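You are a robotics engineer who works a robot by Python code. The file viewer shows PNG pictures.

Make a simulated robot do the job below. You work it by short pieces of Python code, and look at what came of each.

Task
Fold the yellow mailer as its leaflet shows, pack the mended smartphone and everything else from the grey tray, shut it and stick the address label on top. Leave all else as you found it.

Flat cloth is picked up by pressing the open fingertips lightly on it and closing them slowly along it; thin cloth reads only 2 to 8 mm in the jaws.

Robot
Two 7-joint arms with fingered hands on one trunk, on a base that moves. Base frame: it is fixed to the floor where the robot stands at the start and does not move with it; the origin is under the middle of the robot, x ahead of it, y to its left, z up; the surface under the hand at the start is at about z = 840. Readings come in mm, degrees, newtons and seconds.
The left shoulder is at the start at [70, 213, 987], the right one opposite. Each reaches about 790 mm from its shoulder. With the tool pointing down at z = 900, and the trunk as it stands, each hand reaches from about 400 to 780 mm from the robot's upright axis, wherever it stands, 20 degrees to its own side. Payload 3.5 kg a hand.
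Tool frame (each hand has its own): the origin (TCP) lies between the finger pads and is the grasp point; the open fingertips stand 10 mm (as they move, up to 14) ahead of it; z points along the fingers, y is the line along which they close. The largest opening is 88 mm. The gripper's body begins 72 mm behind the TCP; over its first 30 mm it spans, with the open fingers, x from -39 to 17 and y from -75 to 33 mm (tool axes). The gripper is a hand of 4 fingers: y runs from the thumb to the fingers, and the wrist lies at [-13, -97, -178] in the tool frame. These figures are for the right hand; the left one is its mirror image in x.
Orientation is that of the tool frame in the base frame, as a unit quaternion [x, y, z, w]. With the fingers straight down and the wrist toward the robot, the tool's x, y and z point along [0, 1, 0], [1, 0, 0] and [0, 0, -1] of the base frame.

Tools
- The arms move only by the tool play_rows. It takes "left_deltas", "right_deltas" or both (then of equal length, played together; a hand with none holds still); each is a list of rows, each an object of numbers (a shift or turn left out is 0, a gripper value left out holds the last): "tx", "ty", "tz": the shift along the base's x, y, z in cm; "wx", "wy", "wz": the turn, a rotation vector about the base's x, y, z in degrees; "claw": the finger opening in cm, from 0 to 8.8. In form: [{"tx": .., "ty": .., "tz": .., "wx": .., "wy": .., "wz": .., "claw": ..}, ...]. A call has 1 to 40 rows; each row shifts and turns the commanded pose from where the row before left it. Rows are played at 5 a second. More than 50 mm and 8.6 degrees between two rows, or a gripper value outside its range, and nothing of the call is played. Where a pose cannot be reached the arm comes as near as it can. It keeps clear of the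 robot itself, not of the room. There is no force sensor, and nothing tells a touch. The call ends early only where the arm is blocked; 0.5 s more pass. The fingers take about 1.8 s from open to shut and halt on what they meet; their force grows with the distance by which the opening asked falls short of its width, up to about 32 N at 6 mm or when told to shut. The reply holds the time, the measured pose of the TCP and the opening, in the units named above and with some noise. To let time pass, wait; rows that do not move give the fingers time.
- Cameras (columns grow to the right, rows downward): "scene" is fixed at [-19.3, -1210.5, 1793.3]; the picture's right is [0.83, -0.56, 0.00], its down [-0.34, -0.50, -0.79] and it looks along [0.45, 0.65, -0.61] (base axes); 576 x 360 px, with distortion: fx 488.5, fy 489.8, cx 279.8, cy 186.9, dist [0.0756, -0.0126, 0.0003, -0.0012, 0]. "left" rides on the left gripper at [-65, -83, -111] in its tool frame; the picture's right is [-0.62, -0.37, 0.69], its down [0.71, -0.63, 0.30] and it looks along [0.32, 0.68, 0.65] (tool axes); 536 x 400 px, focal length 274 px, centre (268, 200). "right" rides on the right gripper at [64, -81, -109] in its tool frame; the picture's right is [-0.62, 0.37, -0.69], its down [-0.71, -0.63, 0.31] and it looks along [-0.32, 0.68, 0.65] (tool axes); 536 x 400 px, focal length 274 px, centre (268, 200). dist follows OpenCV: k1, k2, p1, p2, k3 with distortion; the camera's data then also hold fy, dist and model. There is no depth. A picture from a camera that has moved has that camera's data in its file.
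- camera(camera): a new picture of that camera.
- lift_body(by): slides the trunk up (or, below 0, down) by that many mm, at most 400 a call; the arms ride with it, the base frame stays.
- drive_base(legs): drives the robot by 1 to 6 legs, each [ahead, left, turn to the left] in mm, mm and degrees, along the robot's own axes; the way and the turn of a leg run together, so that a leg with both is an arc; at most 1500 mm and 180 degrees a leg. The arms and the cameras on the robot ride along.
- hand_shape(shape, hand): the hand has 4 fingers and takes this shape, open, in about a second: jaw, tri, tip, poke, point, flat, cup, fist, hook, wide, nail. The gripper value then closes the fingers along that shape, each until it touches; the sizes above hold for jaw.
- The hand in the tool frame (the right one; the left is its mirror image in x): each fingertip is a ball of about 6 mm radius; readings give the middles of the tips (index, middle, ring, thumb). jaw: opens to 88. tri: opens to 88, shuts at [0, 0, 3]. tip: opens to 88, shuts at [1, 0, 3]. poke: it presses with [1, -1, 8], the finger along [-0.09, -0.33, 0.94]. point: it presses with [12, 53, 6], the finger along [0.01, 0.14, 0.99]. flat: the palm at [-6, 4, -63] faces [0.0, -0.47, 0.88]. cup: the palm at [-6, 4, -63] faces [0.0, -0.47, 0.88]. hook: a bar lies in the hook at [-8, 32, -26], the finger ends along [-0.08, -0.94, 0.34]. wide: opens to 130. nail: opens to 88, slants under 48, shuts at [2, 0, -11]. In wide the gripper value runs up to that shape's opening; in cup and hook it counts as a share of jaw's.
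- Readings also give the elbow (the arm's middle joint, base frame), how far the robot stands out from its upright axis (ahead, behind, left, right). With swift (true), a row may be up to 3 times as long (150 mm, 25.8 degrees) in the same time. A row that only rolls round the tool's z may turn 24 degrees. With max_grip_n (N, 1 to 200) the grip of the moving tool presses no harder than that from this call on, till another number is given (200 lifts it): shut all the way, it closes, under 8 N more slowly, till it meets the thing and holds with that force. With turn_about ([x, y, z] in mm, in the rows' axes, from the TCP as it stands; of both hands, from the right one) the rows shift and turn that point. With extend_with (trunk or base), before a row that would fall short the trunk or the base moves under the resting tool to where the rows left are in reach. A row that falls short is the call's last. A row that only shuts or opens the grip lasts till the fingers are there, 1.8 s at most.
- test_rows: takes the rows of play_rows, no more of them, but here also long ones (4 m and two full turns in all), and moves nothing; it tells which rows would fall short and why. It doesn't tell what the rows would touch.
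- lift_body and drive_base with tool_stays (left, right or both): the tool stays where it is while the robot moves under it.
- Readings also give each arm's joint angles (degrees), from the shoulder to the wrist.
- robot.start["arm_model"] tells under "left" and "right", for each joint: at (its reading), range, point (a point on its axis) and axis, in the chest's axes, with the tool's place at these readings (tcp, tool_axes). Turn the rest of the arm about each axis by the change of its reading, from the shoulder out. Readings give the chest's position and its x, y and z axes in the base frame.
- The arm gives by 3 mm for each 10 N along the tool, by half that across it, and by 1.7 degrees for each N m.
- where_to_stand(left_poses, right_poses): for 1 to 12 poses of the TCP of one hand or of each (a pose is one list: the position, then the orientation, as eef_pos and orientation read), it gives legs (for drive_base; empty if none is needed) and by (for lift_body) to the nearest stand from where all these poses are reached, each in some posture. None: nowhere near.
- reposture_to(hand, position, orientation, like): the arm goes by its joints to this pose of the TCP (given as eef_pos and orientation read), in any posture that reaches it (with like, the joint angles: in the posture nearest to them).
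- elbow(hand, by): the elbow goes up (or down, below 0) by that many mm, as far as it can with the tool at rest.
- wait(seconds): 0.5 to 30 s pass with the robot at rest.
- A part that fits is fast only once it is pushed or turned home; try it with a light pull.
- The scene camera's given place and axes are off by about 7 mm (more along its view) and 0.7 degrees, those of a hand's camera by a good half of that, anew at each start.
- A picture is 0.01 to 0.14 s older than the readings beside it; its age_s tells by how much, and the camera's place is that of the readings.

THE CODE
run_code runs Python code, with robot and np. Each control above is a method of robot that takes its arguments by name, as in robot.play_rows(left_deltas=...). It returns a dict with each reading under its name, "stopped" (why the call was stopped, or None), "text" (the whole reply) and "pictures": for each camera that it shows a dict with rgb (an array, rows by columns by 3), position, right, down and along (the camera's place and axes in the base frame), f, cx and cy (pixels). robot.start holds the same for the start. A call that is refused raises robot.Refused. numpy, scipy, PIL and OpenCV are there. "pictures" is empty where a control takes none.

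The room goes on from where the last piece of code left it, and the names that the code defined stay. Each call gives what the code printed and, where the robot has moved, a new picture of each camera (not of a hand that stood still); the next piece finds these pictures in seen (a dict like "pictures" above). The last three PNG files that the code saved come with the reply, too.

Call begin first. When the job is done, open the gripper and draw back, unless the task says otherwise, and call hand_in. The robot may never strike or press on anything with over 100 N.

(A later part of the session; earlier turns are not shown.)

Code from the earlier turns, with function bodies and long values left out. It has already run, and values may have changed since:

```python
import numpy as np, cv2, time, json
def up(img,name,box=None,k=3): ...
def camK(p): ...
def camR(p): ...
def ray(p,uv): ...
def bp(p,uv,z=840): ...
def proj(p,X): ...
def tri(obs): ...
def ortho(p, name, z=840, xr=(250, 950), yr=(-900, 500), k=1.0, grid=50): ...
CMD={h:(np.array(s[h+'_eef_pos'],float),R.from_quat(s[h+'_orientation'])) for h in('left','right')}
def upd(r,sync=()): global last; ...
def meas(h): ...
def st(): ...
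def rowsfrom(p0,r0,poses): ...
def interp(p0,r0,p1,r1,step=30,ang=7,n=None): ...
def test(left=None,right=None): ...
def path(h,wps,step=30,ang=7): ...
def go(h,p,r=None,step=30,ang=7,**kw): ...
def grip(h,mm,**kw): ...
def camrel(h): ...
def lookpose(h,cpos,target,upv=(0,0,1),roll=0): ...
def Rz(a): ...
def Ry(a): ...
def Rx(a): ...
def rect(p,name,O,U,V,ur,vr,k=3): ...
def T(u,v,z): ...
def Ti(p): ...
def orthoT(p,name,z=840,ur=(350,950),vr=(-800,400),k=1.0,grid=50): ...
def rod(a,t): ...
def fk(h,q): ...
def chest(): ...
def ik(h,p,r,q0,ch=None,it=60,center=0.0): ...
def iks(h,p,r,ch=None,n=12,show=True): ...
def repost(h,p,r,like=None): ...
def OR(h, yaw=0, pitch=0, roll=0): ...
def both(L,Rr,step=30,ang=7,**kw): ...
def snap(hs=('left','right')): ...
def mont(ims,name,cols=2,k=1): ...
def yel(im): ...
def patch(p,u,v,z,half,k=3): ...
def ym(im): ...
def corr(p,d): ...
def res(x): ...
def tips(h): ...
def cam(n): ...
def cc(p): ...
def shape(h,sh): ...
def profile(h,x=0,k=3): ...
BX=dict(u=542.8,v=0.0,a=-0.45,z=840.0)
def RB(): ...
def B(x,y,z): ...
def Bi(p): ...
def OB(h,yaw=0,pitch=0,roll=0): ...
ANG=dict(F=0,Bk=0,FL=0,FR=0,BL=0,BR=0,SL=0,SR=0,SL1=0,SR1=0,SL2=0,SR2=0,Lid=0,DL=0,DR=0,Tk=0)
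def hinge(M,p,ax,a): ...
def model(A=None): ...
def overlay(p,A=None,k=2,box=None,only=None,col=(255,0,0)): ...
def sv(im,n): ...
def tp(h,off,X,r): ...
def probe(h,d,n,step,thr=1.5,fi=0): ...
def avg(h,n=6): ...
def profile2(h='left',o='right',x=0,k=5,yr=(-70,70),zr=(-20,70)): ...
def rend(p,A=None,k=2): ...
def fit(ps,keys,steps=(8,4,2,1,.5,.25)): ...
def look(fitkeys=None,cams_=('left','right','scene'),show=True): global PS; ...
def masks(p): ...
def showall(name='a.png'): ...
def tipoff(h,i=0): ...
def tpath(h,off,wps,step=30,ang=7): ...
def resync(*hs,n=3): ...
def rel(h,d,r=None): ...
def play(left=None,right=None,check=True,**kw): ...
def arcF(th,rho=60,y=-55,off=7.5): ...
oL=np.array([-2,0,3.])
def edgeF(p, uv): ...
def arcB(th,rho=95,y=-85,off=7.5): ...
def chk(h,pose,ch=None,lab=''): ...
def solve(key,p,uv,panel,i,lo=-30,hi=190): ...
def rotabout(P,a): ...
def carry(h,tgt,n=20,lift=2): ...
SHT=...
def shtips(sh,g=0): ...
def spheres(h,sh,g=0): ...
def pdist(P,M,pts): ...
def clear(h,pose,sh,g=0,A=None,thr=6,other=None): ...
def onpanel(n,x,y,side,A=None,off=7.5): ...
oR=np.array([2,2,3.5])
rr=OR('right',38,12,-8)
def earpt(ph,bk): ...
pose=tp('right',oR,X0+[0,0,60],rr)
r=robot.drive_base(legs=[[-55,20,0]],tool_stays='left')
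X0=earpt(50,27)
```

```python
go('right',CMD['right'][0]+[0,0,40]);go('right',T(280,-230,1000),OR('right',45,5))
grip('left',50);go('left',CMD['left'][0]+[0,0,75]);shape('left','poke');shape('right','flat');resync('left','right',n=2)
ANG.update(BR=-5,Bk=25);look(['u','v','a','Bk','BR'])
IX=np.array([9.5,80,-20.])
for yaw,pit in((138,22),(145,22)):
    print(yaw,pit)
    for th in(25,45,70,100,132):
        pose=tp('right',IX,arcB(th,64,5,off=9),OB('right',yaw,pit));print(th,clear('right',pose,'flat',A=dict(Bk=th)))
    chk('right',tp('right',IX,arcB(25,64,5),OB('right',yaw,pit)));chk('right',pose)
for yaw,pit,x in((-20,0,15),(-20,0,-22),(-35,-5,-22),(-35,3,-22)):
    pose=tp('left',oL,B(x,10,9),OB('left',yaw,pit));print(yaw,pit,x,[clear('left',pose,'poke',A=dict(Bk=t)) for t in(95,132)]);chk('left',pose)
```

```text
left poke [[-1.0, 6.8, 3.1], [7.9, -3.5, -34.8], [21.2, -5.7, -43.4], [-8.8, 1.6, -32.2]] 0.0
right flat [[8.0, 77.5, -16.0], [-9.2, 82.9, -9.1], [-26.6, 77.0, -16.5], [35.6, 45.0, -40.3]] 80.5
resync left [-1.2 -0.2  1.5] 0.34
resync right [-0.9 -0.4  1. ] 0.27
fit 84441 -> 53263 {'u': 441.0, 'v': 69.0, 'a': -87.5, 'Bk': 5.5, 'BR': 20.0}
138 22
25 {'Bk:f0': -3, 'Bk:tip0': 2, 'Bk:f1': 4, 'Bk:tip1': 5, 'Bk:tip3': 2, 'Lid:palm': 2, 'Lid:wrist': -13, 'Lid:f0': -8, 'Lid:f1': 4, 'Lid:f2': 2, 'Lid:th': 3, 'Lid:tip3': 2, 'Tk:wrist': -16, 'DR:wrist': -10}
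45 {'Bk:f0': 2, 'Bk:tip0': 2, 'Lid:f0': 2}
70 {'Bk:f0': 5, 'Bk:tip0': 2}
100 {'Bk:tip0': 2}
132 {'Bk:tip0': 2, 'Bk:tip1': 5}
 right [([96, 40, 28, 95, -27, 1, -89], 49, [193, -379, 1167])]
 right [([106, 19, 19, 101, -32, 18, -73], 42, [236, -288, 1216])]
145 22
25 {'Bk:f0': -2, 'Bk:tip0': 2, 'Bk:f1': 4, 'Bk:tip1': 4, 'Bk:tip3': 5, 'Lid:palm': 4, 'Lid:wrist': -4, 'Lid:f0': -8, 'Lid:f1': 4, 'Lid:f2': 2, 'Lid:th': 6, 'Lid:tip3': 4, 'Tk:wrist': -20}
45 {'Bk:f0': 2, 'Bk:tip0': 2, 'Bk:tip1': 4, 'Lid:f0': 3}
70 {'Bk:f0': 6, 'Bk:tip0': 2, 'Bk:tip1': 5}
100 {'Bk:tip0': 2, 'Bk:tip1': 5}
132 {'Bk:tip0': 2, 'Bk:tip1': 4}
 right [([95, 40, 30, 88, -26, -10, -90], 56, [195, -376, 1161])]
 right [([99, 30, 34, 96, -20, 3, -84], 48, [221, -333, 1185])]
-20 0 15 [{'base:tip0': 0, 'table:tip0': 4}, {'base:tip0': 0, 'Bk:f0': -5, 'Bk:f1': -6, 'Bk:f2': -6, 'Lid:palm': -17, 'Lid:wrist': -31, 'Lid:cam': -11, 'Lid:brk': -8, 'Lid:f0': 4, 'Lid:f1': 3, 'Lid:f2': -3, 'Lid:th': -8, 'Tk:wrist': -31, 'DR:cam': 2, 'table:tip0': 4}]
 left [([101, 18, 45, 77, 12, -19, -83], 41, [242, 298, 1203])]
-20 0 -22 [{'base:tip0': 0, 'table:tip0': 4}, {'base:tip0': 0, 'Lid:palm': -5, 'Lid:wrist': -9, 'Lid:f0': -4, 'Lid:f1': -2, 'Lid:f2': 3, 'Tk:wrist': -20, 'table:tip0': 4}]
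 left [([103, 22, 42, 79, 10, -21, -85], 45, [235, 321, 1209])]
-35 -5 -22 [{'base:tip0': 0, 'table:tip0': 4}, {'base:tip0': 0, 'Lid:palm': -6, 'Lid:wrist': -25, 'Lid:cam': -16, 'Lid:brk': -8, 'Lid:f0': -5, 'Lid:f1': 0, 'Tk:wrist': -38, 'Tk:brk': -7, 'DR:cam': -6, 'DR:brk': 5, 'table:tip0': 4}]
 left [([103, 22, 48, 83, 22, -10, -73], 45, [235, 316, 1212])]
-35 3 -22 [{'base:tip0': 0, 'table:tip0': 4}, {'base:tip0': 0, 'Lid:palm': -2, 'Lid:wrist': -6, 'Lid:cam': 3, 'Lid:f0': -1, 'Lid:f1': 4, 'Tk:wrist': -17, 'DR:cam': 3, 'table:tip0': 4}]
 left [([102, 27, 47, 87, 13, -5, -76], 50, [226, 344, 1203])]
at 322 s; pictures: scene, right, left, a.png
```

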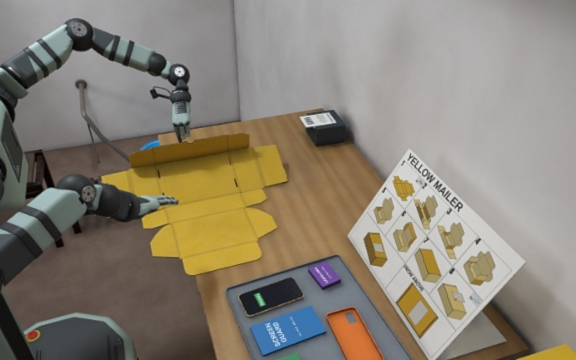

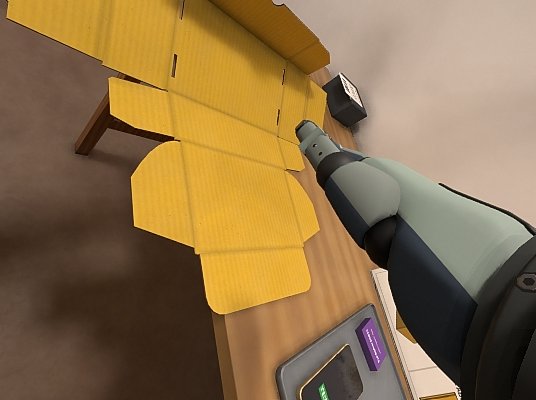

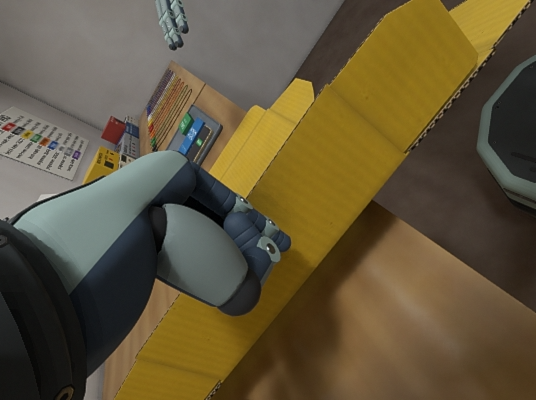

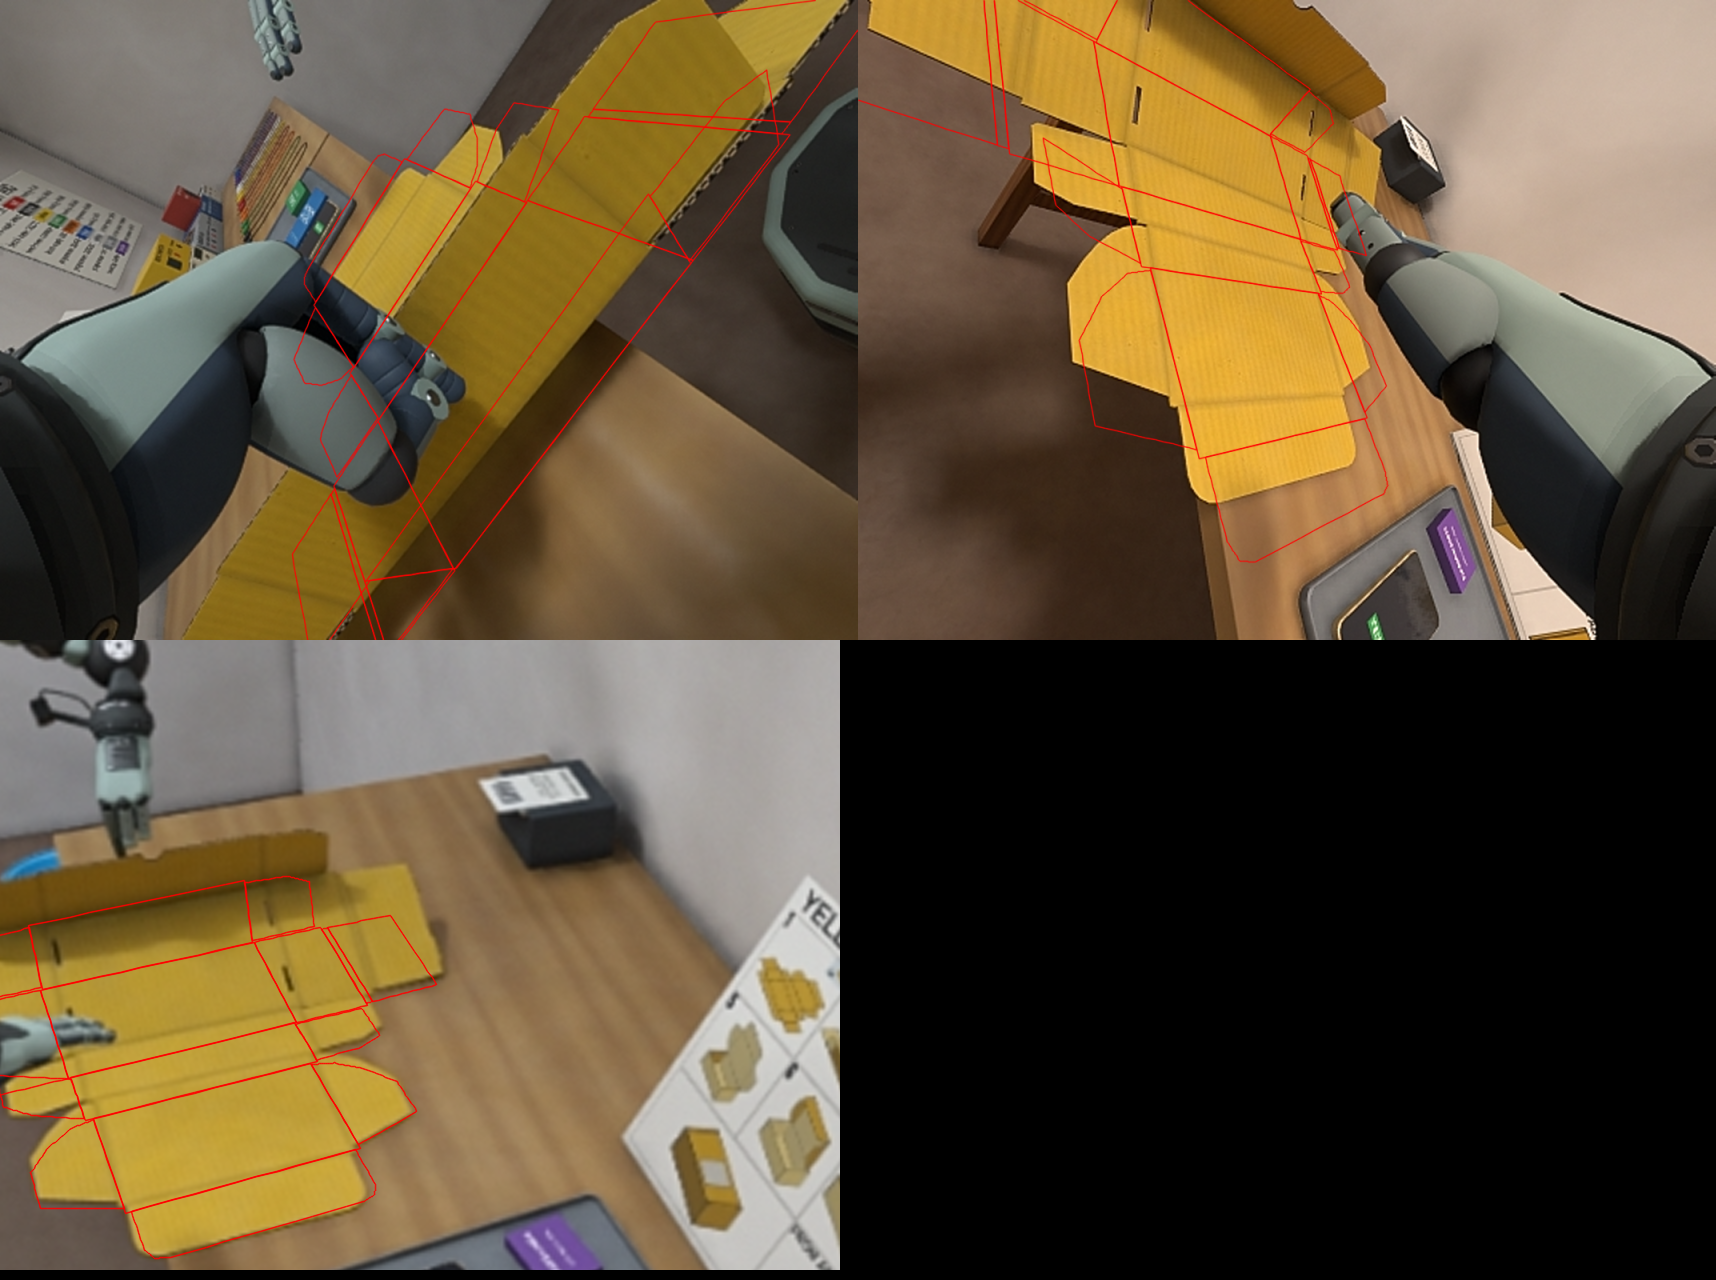

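```python
BX.update(u=456,v=100,a=-88.1);ANG.update(BR=-5,Bk=26)
rl=OB('left',-25,-3)
play(left=path('left',[rel('left',[0,0,70])])+[])
play(left=tpath('left',oL,[(B(42,10,190),rl),(B(42,10,70),rl)]))
play(left=tpath('left',oL,[(B(35,10,20),rl),(B(25,10,11),rl)],step=6))
look(['u','v','a','Bk']);st()
```

```text
fit 20868 -> 17799 {'u': 455.0, 'v': 107.5, 'a': -90.4, 'Bk': 26.5}
left [471.9 -46.3 853.6] err [-0.5  1.5 -0.4] 0.3 gap 0.0 poke q [104.9, 13.8, 34.5, 73.7, 5.2, -21.4, -72.9] elb [306.9, 210.4, 1219.1]
right [ 210.  -295.3 1000.9] err [ 0.  -0.3 -0.1] 0.1 gap 0.0 flat q [123.9, 86.3, 69.3, 134.2, 55.4, -6.6, -81.4] elb [-125.6, -476.2, 1184.8]
t 328.3 base [-106.5, 40.2, -14.8] chest [-104.8, 41.3, 1169.4]
at 328 s; pictures: scene, left, a.png
```

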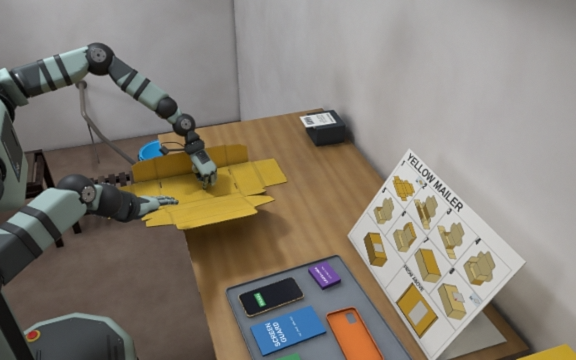

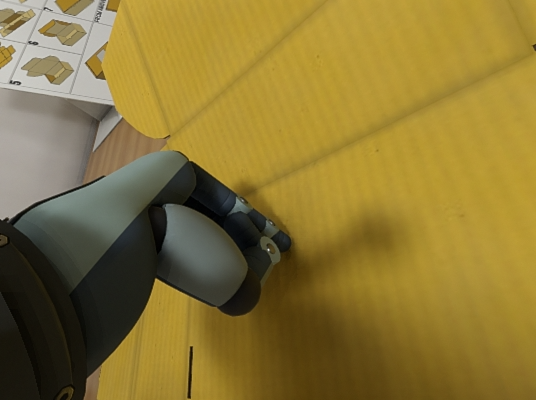

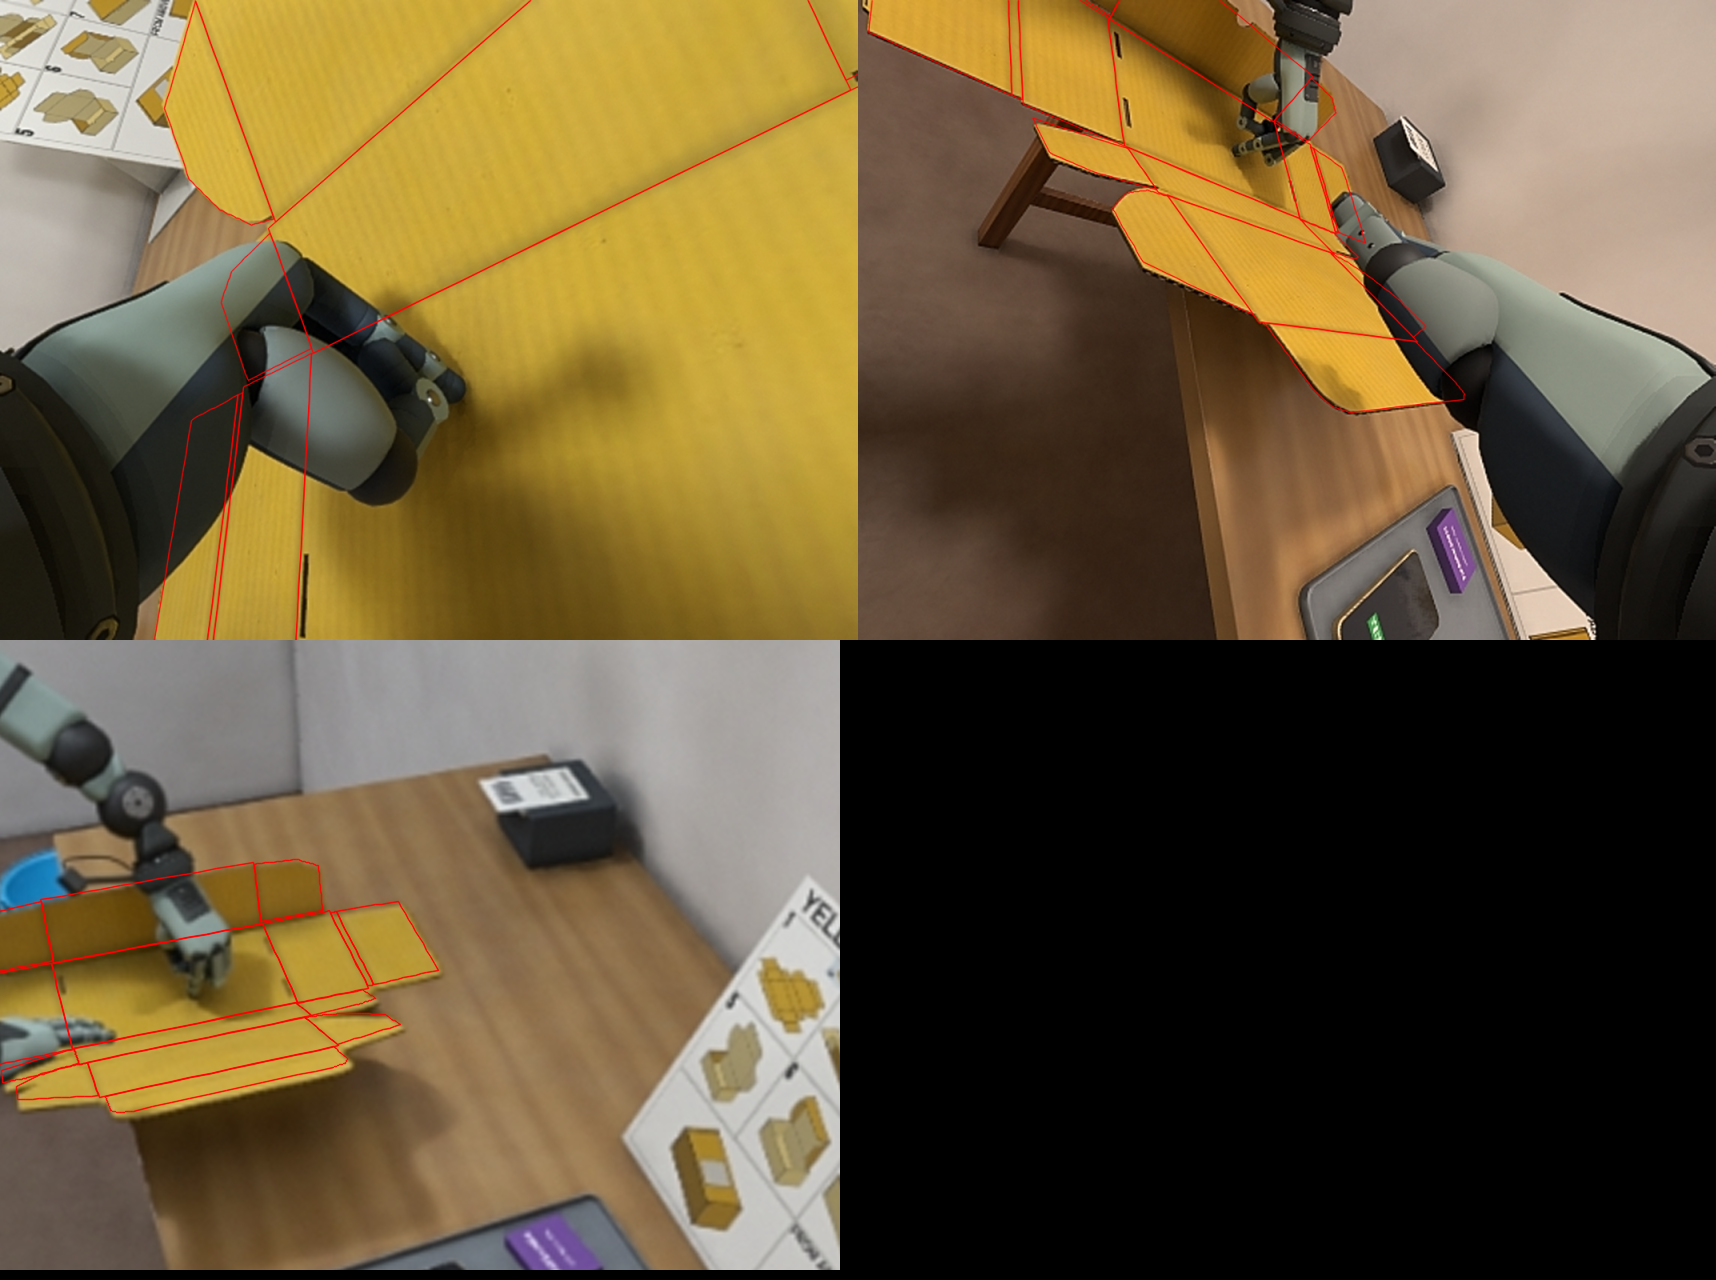

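```python
rl=OB('left',-22,3)
play(left=tpath('left',oL,[(B(8,10,12),rl)],step=10))
play(left=tpath('left',oL,[(B(8,10,3),rl)],step=4))
look(['u','v','a','Bk'],show=False)
print(Bi(tips('left')[0]))
rr=OB('right',140,25)
w=[(B(400,-150,130),OB('right',135,15)),(B(400,-110,40),rr),(B(300,-50,32),rr),(B(158,6,25),rr)]
pp=tpath('right',IX,w,step=20)
for q in pp[::3]+[pp[-1]]: print(np.round(Bi(q[0]+q[1].apply(IX))),clear('right',q,'flat'))
play(right=pp)
look(['u','v','a','Bk']);print(np.round([Bi(t) for t in tips('right')],1))
```

```text
fit 19226 -> 18165 {'u': 455.8, 'v': 104.5, 'a': -90.5, 'Bk': 26.0}
[ 4.91473738 10.14359567  8.7749926 ]
[ 290. -129.  181.] {}
[ 337. -138.  159.] {}
[ 384. -147.  137.] {}
[ 400. -137.  100.] {}
[ 400. -117.   55.] {}
[367. -90.  37.] {}
[317. -60.  33.] {}
[264. -36.  30.] {}
[211. -15.  28.] {}
[158.   6.  25.] {'Lid:f0': 0, 'Tk:wrist': 1}
[158.   6.  25.] {'Lid:f0': 0, 'Tk:wrist': 1}
fit 39196 -> 38943 {'u': 456.0, 'v': 101.5, 'a': -89.9, 'Bk': 26.0}
[[154.    5.5  25.8]
 [160.2  26.5  24.4]
 [177.4  34.2  24.9]
 [168.2 -37.6  27.7]]
at 337 s; pictures: scene, right, left, a.png
```

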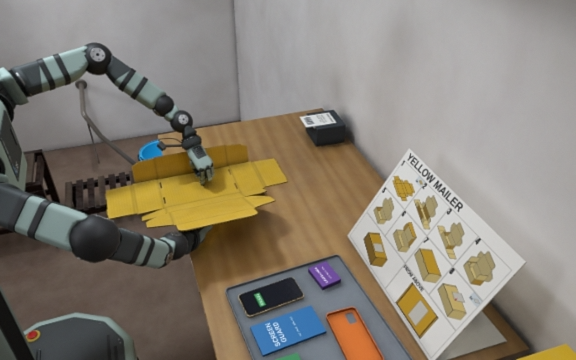

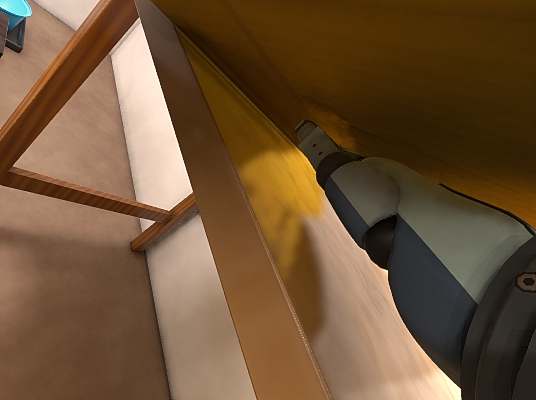

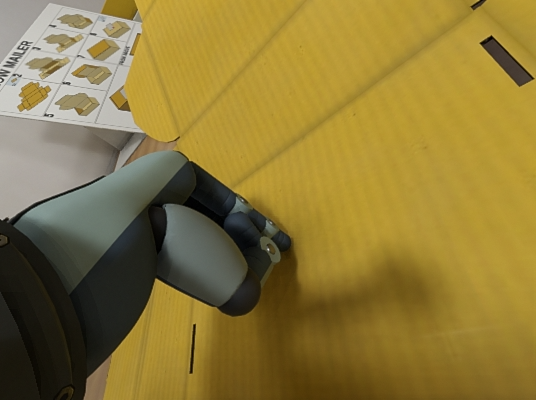

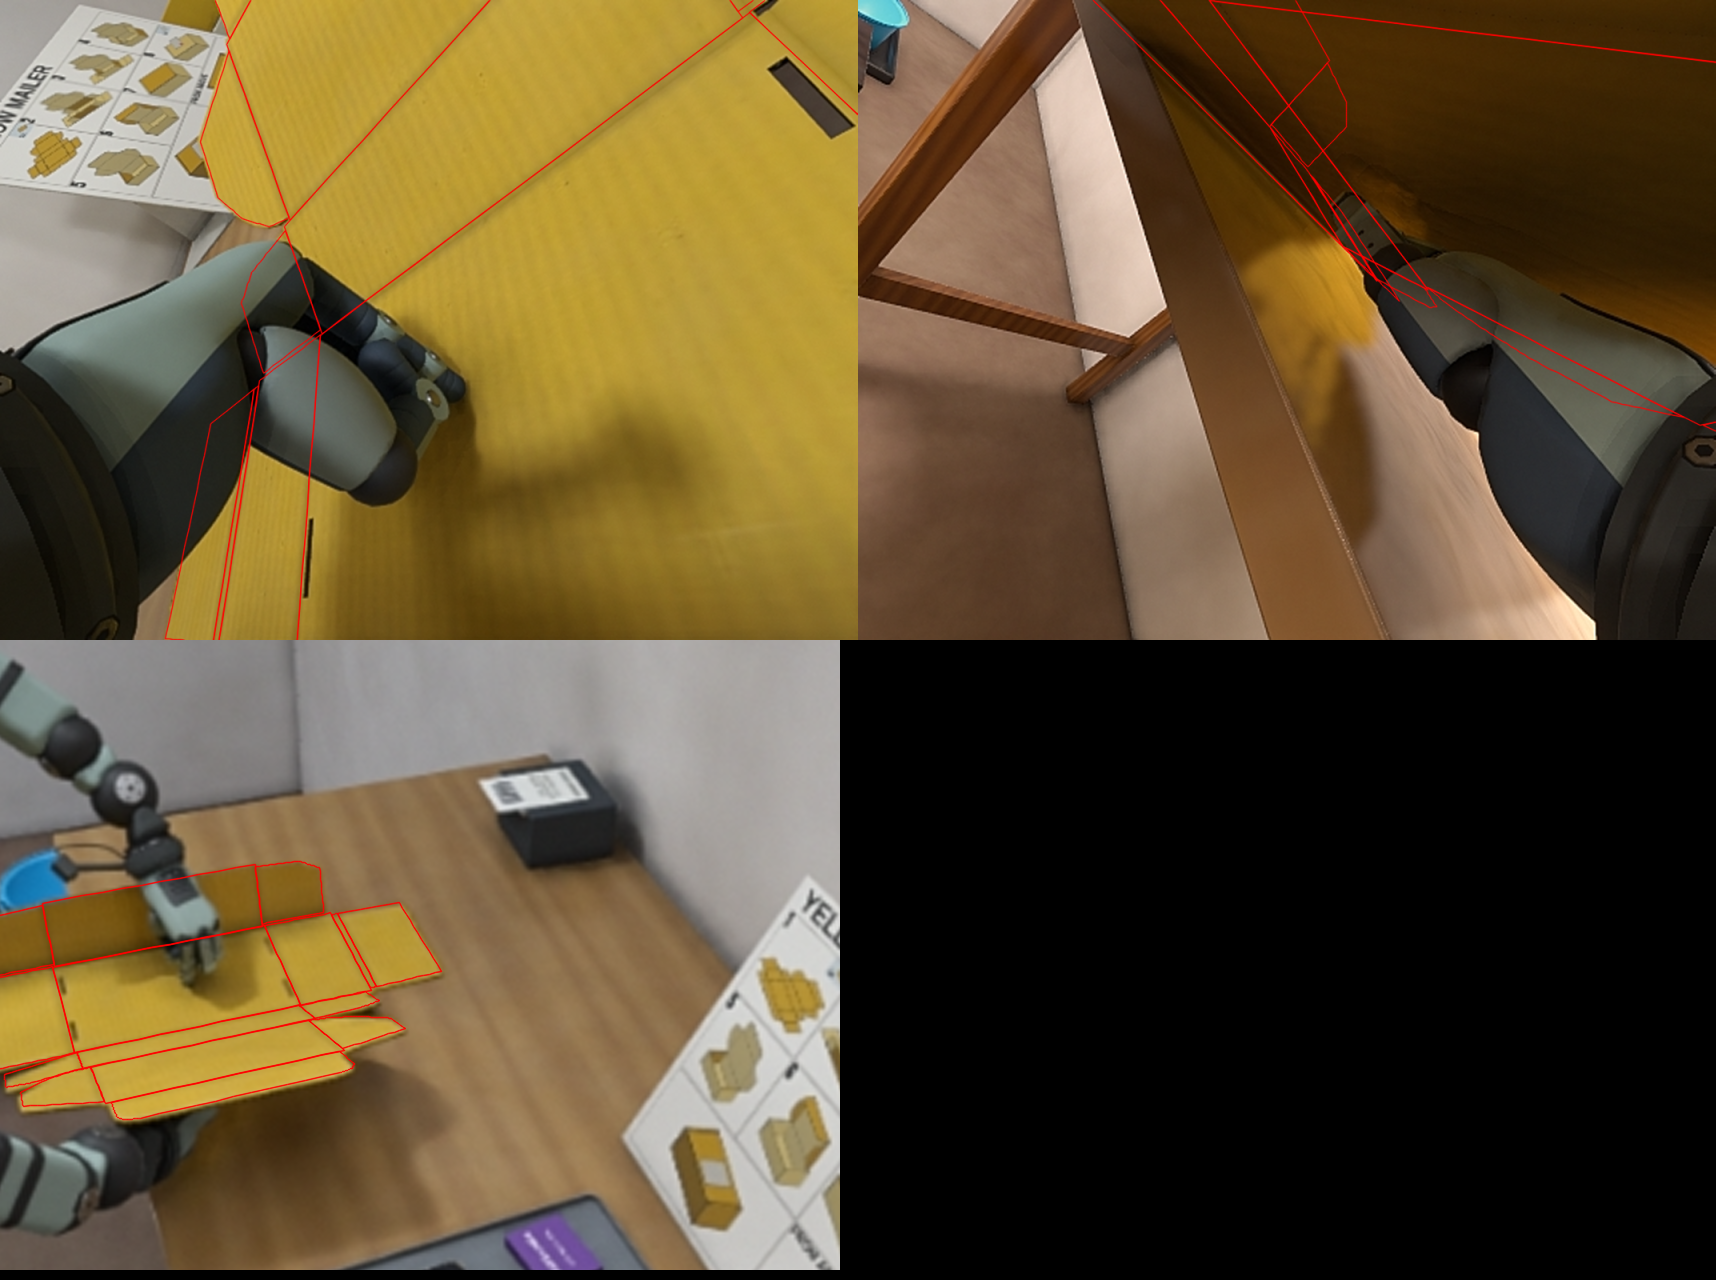

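```python
BX.update(u=455.8,v=103.5,a=-90.2)
w=[]
for th in range(28,101,6):
    rho=np.interp(th,[28,55,100],[80,70,66]);w.append(tp('right',IX,arcB(th,rho,6,off=8),OB('right',140,np.interp(th,[28,60,100],[25,24,18]))))
play(right=w)
ANG['Bk']=100;look(['u','v','a','Bk']);print(np.round([Bi(t) for t in tips('right')],1),Bi(tips('left')[0]));st()
```

```text
fit 16998 -> 15875 {'u': 457.3, 'v': 103.5, 'a': -91.4, 'Bk': 99.0}
[[ 72.2   8.8  69.6]
 [ 78.1  29.8  67.2]
 [ 95.   38.1  68.7]
 [ 87.2 -33.6  76.2]] [ 2.97798755 10.29201622  9.25199044]
left [479.2 -22.9 851.8] err [2.4 1.  5.8] 0.4 gap 0.0 poke q [102.7, 19.9, 33.2, 73.5, -3.5, -24.7, -80.6] elb [310.7, 240.0, 1206.7]
right [ 404.1 -138.8  864.3] err [ 2.5 -0.5 -0.3] 0.6 gap 0.0 flat q [97.8, 33.3, 46.6, 100.6, -3.7, 12.8, -81.2] elb [119.1, -385.7, 1185.4]
t 340.2 base [-106.5, 40.3, -14.8] chest [-105.3, 41.5, 1172.1]
at 340 s; pictures: scene, right, a.png
```

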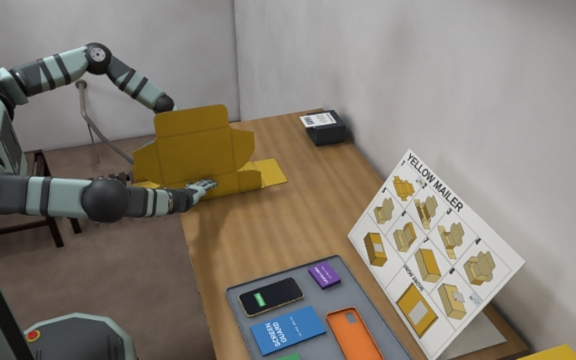

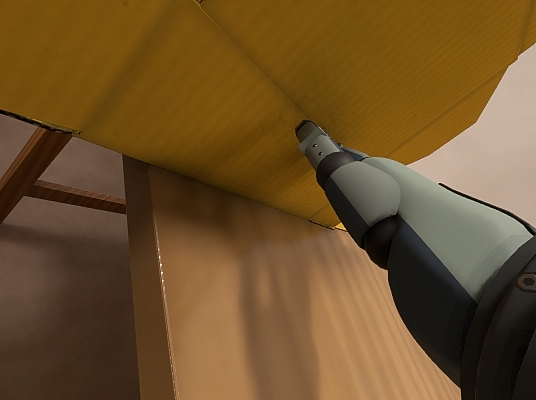

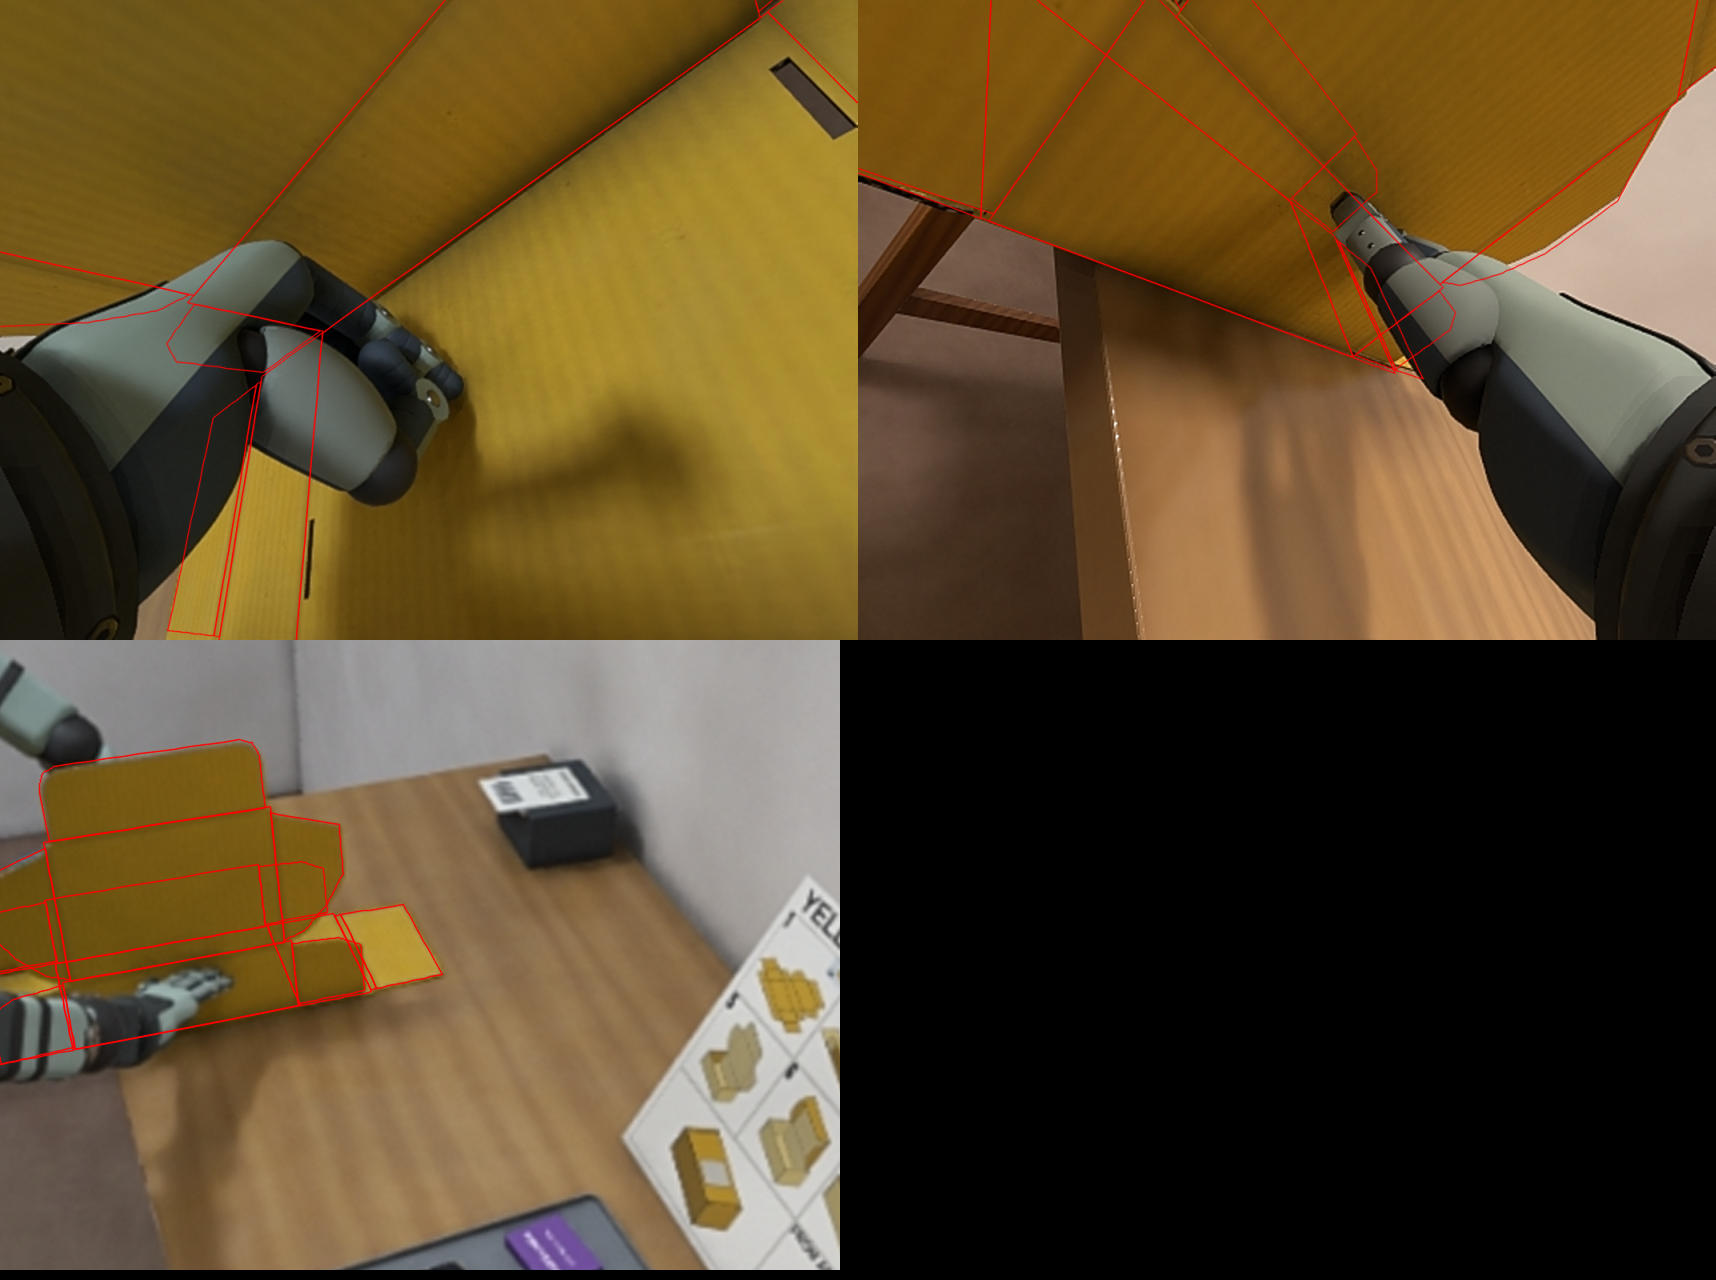

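```python
BX.update(u=456,v=103.5,a=-90.6)
def bk(th,rho=64): return tp('right',IX,arcB(th,rho,6,off=8),OB('right',140,np.interp(th,[28,60,100,135],[25,24,18,12])))
play(right=[bk(t) for t in range(94,45,-8)])
rl=OB('left',-28,3)
pose=tp('left',oL,B(-27,10,9),rl);print([clear('left',pose,'poke',A=dict(Bk=t)) for t in(120,135)])
play(left=tpath('left',oL,[(B(4,10,16),OB('left',-22,3)),(B(-27,10,16),rl)],step=10))
play(left=tpath('left',oL,[(B(-27,10,3),rl)],step=4))
ANG['Bk']=58;look(['u','v','a','Bk'],show=False)
play(right=[bk(t) for t in list(range(54,131,6))+[135]])
ANG['Bk']=132;look(['u','v','a','Bk','Lid']);showall('b.png');print(np.round([Bi(t) for t in tips('right')],1),Bi(tips('left')[0]))
upd(robot.wait(seconds=2))
play(right=[bk(t) for t in range(128,60,-8)])
upd(robot.wait(seconds=2))
ANG.update(Bk=86,Lid=0);look(['u','v','a','Bk','Lid'])
```

```text
[{'base:tip0': 0, 'table:tip0': 4}, {'base:tip0': 0, 'Lid:palm': -5, 'Lid:wrist': -11, 'Lid:f0': -4, 'Lid:f1': -1, 'Lid:f2': 6, 'Tk:wrist': -24, 'table:tip0': 4}]
fit 36579 -> 32363 {'u': 452.5, 'v': 111.8, 'a': -90.1, 'Bk': 53.5}
fit 23352 -> 17114 {'u': 444.5, 'v': 110.8, 'a': -89.5, 'Bk': 111.0, 'Lid': 11.0}
[[ 35.1  17.1  63.1]
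 [ 43.7  37.6  53.8]
 [ 60.6  44.9  55.2]
 [ 49.8 -25.9  66.3]] [-19.04205165  23.2256978    9.59656289]
fit 25041 -> 20590 {'u': 455.5, 'v': 113.0, 'a': -88.3, 'Bk': 86.0, 'Lid': 12.0}
at 355 s; pictures: scene, right, left, b.png, a.png
```

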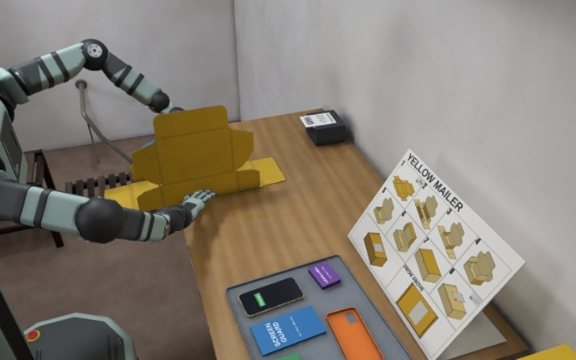

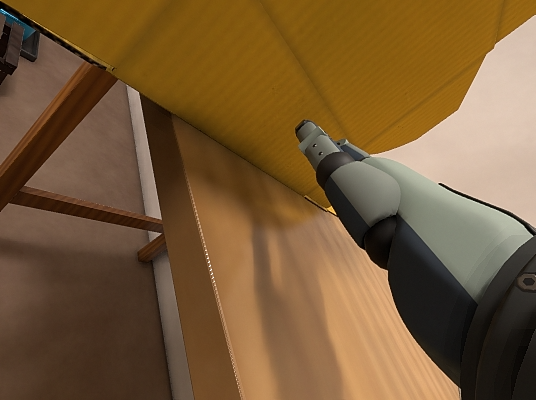

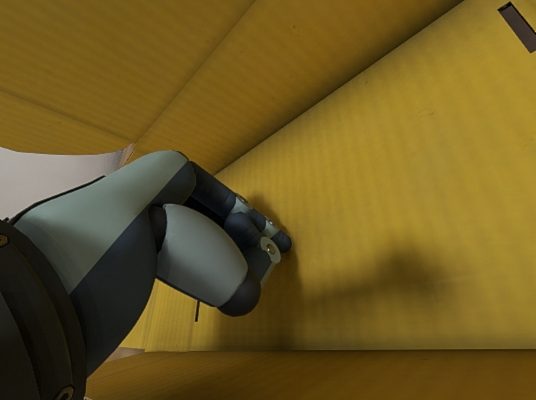

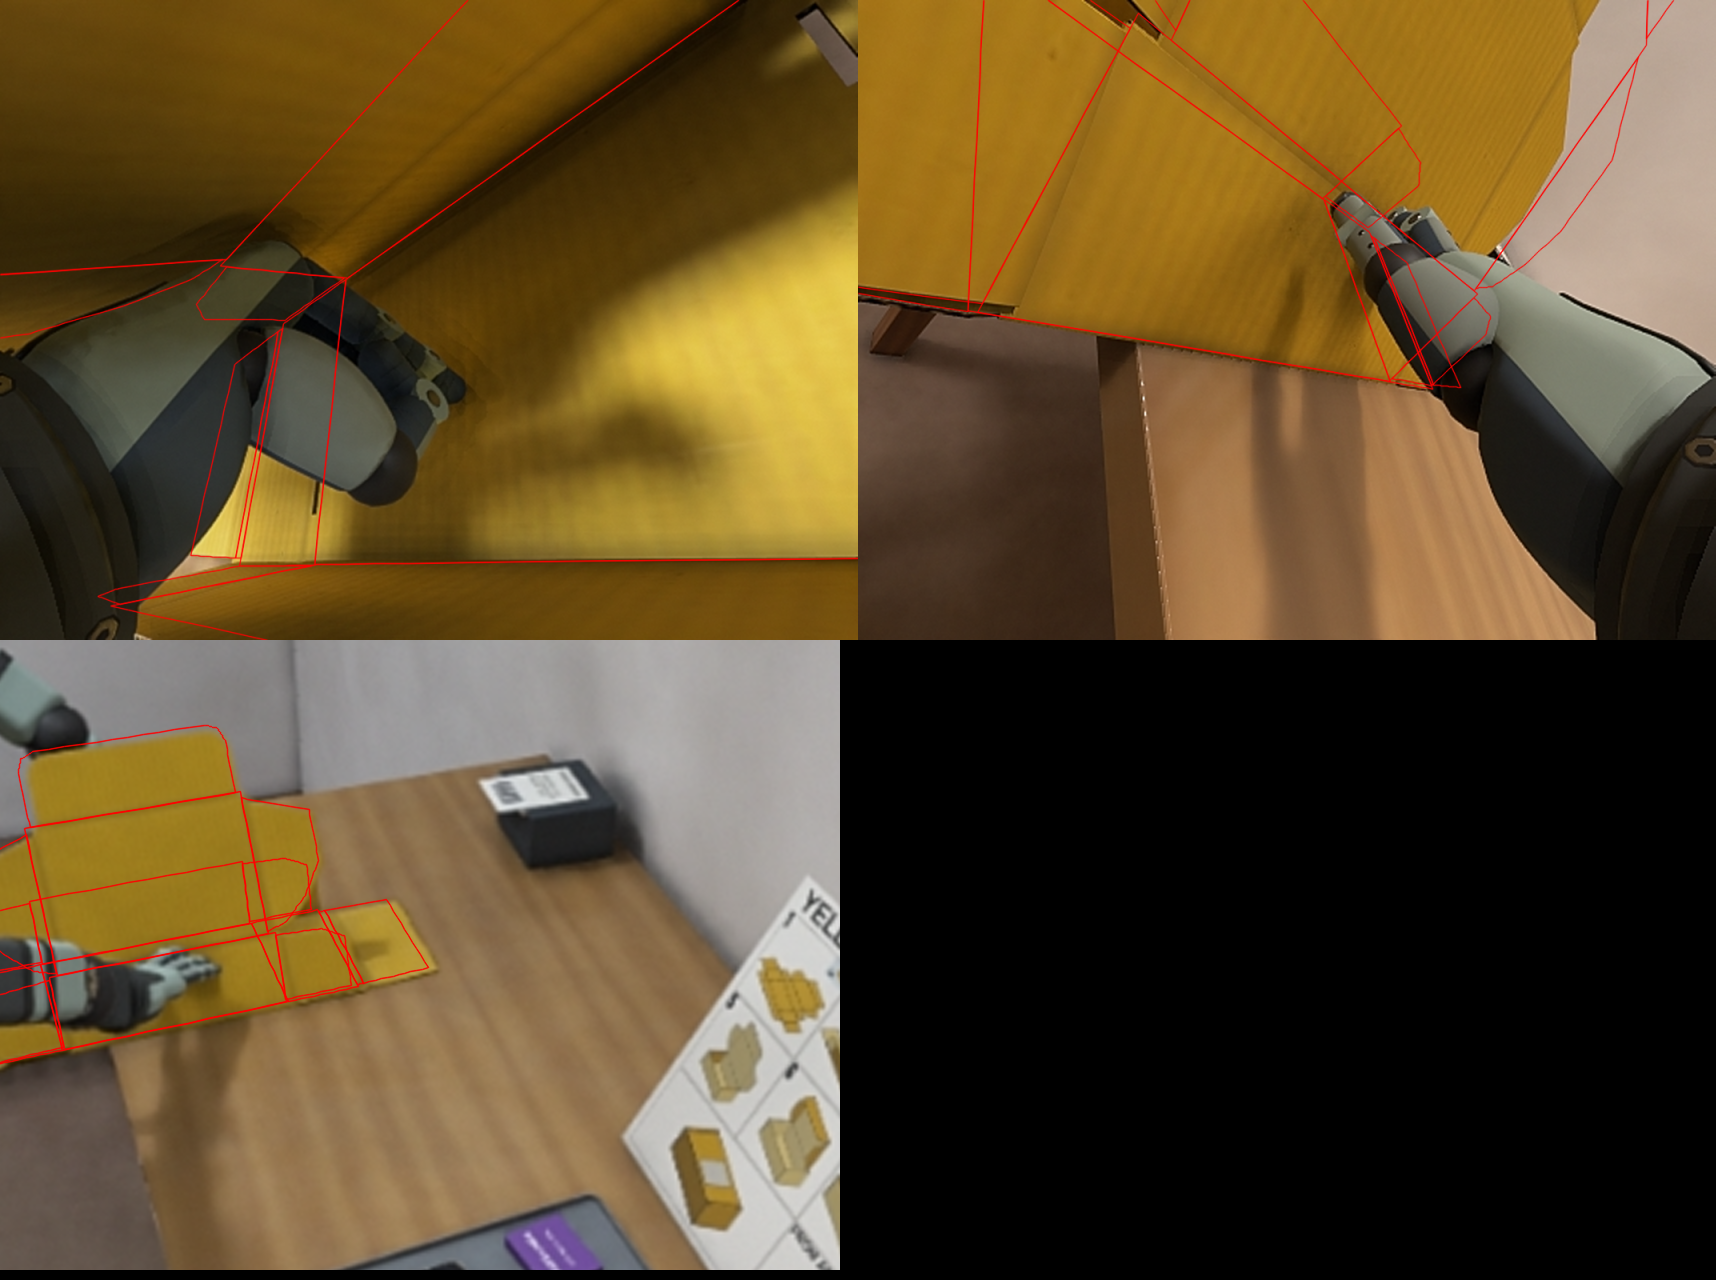

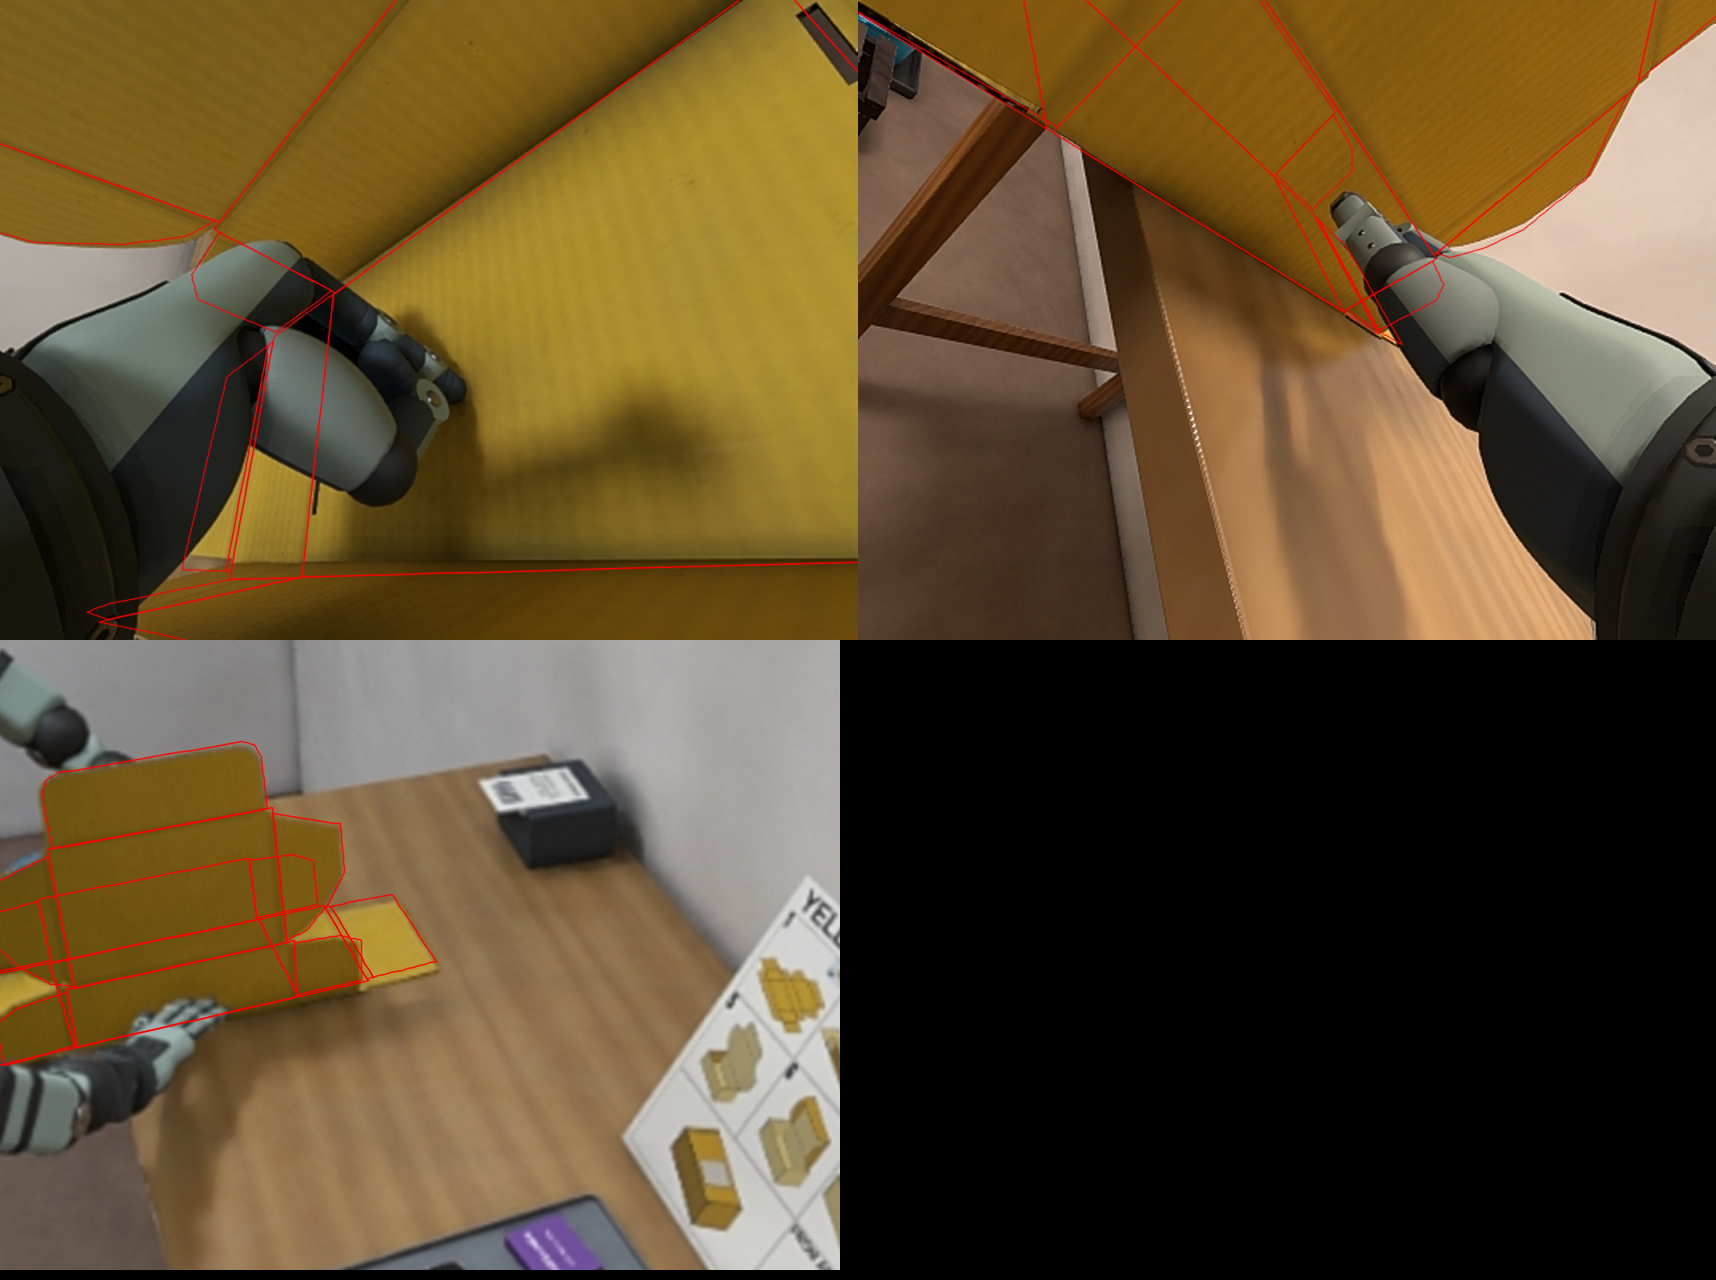

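```python
play(right=path('right',[rel('right',[60,-40,40])]))
shape('right','poke')
go('right',T(300,-120,1000),OR('right',40,15))
BX.update(u=453,v=111,a=-90);ANG.update(Bk=92,Lid=0)
look(['u','v','a','Bk','Lid','F']);sv(overlay(PS['right'],k=3),'b.png');st()
```

```text
right poke [[0.6, 5.7, 3.5], [-7.2, -2.8, -37.3], [-21.0, -6.1, -42.6], [8.9, 1.8, -32.2]] 0.1
fit 15215 -> 12837 {'u': 453.2, 'v': 112.5, 'a': -89.7, 'Bk': 92.0, 'Lid': 5.5, 'F': 68.5}
left [487.7   4.2 849.3] err [ 1.6 -1.7  3.3] 0.4 gap 0.0 poke q [104.4, 23.8, 31.8, 76.9, -3.3, -21.0, -78.5] elb [303.0, 261.1, 1209.3]
right [ 259.8 -192.5  998.9] err [ 1.1  1.1 -1.1] 0.5 gap 0.1 poke q [136.6, 62.3, 40.8, 142.2, 25.6, 20.1, -62.8] elb [-40.9, -457.9, 1264.1]
t 360.4 base [-106.6, 40.2, -14.8] chest [-105.7, 40.8, 1169.4]
at 360 s; pictures: scene, right, a.png, b.png
```

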